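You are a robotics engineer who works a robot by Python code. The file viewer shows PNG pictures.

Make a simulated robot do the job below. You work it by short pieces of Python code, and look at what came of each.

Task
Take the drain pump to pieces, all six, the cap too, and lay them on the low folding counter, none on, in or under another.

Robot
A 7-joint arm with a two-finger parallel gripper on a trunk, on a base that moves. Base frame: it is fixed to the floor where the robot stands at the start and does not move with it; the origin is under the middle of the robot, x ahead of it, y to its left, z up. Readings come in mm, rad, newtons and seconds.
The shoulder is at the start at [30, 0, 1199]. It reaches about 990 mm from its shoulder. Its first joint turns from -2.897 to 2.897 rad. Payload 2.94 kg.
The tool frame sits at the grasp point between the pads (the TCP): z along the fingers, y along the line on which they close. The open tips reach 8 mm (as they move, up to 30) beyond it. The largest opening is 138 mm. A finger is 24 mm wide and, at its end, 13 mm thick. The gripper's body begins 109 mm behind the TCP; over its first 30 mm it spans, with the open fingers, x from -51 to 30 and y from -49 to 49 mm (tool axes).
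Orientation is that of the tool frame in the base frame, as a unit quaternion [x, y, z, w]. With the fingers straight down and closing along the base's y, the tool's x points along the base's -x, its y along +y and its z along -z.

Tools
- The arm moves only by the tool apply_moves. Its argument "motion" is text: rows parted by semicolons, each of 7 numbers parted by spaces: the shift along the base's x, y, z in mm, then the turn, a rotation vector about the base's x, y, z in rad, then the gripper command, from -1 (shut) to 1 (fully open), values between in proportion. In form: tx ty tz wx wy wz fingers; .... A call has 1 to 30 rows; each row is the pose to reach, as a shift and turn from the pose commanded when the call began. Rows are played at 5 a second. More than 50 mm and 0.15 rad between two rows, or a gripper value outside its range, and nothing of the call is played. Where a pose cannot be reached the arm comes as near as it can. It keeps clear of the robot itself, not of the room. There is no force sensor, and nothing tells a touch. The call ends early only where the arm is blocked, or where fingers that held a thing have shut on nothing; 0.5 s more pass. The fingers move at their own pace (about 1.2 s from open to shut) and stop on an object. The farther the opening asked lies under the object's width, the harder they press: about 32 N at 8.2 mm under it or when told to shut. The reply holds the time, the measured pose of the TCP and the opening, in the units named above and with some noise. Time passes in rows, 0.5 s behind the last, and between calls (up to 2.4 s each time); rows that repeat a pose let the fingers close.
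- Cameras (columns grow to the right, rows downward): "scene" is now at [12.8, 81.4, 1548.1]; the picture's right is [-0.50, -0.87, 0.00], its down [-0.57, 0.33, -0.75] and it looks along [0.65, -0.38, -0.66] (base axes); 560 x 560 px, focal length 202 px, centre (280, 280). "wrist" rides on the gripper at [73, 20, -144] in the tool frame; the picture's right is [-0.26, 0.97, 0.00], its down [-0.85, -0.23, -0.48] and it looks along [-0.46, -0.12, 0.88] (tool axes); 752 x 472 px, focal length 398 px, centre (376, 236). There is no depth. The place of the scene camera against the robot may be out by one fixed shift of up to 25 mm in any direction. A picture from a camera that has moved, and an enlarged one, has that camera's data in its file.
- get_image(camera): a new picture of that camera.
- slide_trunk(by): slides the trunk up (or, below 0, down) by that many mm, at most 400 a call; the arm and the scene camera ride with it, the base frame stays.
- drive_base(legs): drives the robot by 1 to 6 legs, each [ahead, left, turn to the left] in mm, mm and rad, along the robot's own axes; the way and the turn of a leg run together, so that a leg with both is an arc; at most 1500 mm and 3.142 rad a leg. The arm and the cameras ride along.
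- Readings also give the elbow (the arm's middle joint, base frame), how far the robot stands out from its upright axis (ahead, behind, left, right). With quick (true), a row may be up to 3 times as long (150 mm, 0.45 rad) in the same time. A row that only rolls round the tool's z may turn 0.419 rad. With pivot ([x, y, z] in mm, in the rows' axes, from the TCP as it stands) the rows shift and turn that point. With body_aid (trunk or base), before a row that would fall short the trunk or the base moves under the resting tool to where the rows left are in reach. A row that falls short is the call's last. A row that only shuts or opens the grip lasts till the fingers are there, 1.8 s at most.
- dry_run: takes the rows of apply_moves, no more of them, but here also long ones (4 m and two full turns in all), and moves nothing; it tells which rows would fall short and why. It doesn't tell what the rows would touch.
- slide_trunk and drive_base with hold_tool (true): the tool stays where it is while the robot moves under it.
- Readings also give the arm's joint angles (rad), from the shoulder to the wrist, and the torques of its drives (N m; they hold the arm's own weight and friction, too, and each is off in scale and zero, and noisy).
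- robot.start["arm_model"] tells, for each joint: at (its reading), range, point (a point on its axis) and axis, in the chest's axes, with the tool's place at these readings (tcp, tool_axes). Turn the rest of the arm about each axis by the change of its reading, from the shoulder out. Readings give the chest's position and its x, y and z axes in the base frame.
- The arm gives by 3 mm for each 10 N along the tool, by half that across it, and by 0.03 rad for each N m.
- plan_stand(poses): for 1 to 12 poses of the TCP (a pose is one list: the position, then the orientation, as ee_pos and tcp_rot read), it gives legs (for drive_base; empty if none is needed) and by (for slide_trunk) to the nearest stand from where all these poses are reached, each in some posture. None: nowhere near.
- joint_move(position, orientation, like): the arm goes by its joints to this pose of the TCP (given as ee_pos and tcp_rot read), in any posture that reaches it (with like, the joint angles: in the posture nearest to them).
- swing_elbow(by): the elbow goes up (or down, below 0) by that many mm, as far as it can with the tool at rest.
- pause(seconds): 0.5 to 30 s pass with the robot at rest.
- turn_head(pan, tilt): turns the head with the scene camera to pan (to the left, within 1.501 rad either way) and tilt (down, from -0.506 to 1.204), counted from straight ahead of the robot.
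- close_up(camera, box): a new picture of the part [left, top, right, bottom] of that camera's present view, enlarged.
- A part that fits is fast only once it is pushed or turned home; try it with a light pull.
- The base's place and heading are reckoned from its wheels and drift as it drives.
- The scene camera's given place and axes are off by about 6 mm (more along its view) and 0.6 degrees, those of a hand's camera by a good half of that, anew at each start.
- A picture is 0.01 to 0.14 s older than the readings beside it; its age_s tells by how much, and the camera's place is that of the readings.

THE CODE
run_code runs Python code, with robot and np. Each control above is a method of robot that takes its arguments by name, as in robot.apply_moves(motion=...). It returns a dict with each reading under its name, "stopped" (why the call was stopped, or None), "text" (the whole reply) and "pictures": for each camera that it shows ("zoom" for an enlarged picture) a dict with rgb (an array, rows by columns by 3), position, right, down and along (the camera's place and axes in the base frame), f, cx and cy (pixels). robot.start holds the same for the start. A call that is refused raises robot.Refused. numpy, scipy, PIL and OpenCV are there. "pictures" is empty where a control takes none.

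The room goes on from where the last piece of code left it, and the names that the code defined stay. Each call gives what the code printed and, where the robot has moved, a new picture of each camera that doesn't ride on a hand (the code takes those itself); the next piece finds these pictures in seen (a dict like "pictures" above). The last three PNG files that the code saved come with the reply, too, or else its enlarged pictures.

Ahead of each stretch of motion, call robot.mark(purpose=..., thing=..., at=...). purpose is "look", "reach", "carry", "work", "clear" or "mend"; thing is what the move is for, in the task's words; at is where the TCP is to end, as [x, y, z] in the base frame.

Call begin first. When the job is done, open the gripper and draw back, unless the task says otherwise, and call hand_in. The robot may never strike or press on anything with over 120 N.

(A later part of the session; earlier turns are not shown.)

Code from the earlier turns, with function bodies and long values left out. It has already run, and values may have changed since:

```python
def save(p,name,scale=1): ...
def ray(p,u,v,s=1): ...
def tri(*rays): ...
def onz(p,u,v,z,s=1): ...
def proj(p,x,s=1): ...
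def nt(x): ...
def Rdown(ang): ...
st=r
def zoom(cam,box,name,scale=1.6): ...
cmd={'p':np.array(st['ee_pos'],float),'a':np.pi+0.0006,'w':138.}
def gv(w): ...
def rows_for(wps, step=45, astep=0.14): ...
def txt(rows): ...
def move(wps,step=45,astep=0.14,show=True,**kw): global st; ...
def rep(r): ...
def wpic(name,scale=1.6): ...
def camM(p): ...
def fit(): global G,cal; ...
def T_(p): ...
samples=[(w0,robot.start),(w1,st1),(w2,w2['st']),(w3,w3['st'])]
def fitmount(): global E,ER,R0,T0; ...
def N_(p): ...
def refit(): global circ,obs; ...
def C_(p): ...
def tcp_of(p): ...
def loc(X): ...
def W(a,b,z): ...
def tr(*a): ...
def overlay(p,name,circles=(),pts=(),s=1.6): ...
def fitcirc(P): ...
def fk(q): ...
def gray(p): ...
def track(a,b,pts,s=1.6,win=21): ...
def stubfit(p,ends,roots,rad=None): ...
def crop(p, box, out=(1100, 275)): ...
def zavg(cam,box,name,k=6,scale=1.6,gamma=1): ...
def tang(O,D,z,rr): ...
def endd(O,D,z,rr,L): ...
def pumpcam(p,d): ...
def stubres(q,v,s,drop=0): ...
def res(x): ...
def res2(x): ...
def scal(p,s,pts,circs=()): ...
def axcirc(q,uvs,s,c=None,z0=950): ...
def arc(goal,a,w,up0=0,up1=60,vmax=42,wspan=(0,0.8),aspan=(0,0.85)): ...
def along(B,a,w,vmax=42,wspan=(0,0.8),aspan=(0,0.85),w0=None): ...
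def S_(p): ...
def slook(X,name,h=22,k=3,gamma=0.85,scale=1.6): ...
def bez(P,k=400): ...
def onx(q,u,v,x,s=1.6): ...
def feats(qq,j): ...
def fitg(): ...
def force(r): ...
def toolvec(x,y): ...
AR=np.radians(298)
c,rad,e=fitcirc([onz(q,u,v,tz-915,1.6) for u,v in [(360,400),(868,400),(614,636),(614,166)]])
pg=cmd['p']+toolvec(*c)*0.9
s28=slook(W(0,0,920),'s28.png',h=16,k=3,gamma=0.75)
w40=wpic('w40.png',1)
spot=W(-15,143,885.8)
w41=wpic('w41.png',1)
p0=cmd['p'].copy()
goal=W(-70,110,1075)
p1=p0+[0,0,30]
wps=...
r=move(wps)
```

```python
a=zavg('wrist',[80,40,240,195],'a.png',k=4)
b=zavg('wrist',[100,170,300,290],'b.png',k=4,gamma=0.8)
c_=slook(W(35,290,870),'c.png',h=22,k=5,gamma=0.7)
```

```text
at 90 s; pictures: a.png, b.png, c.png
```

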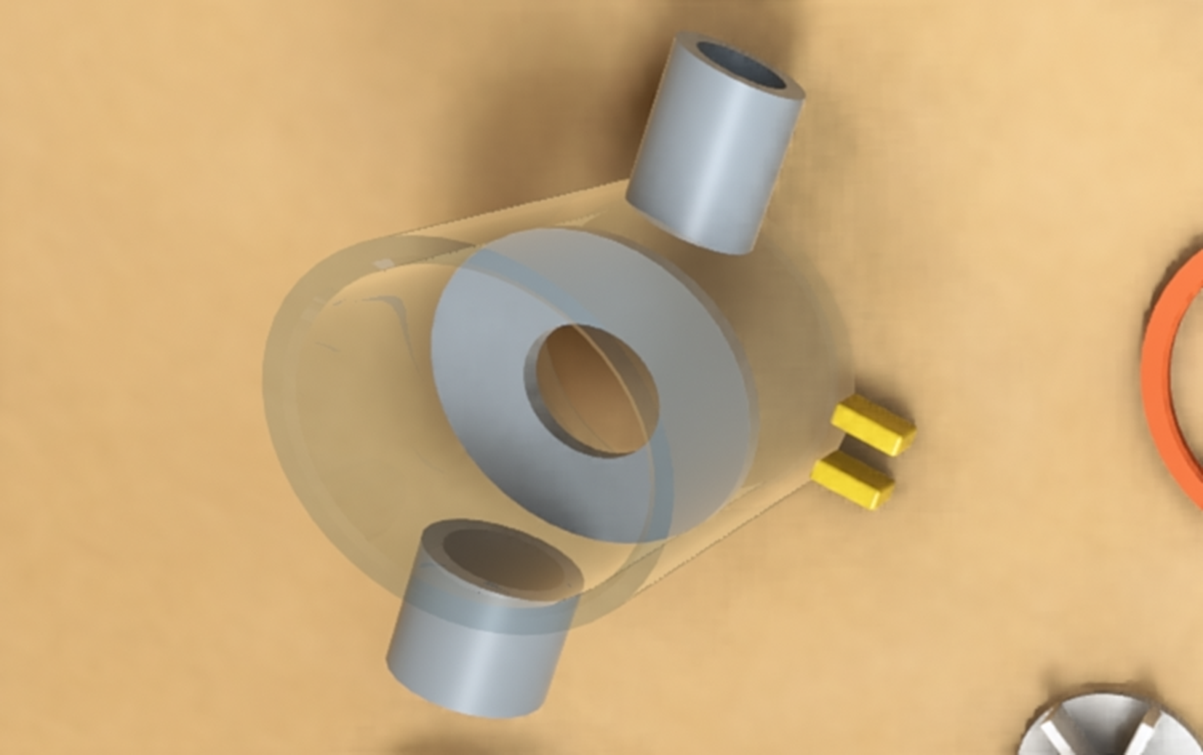

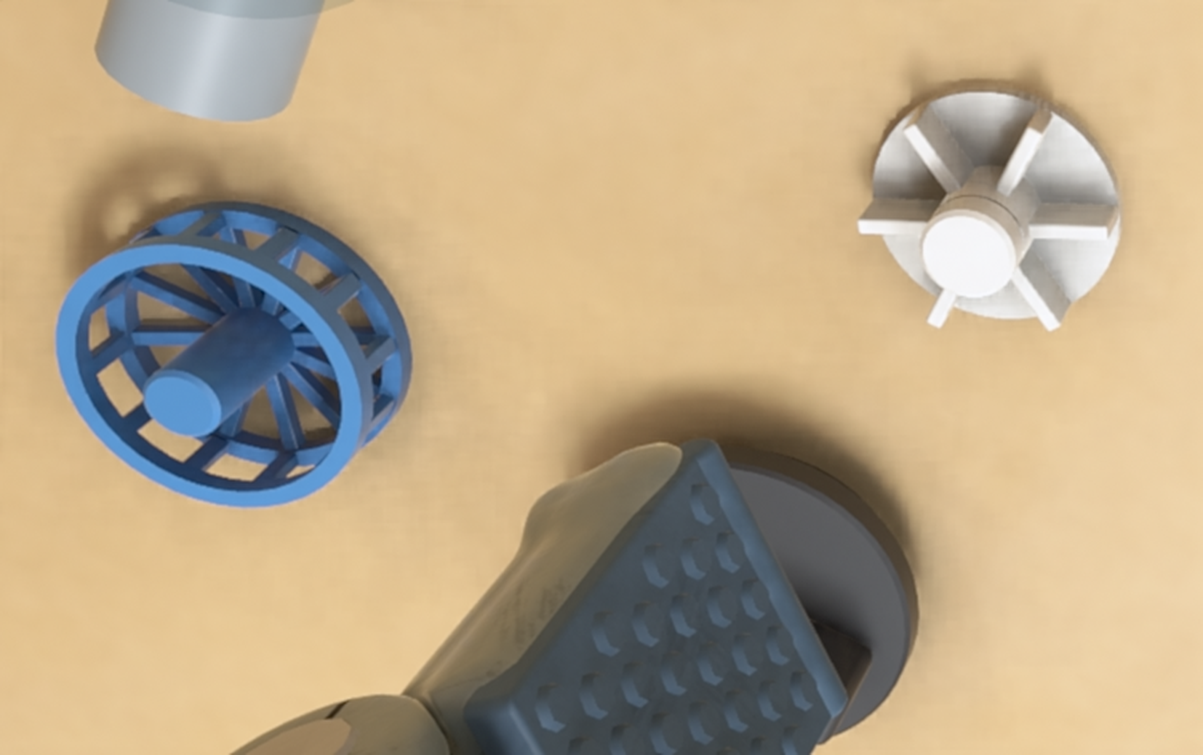

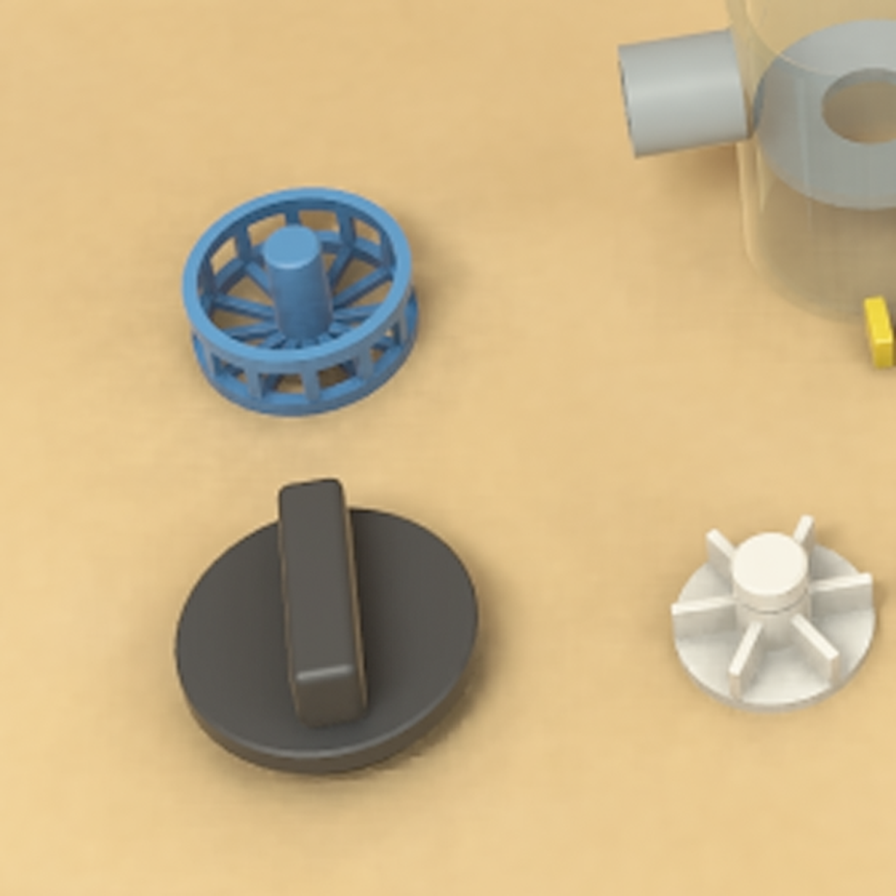

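Request:
hand_in()

```text
Handed in.
```

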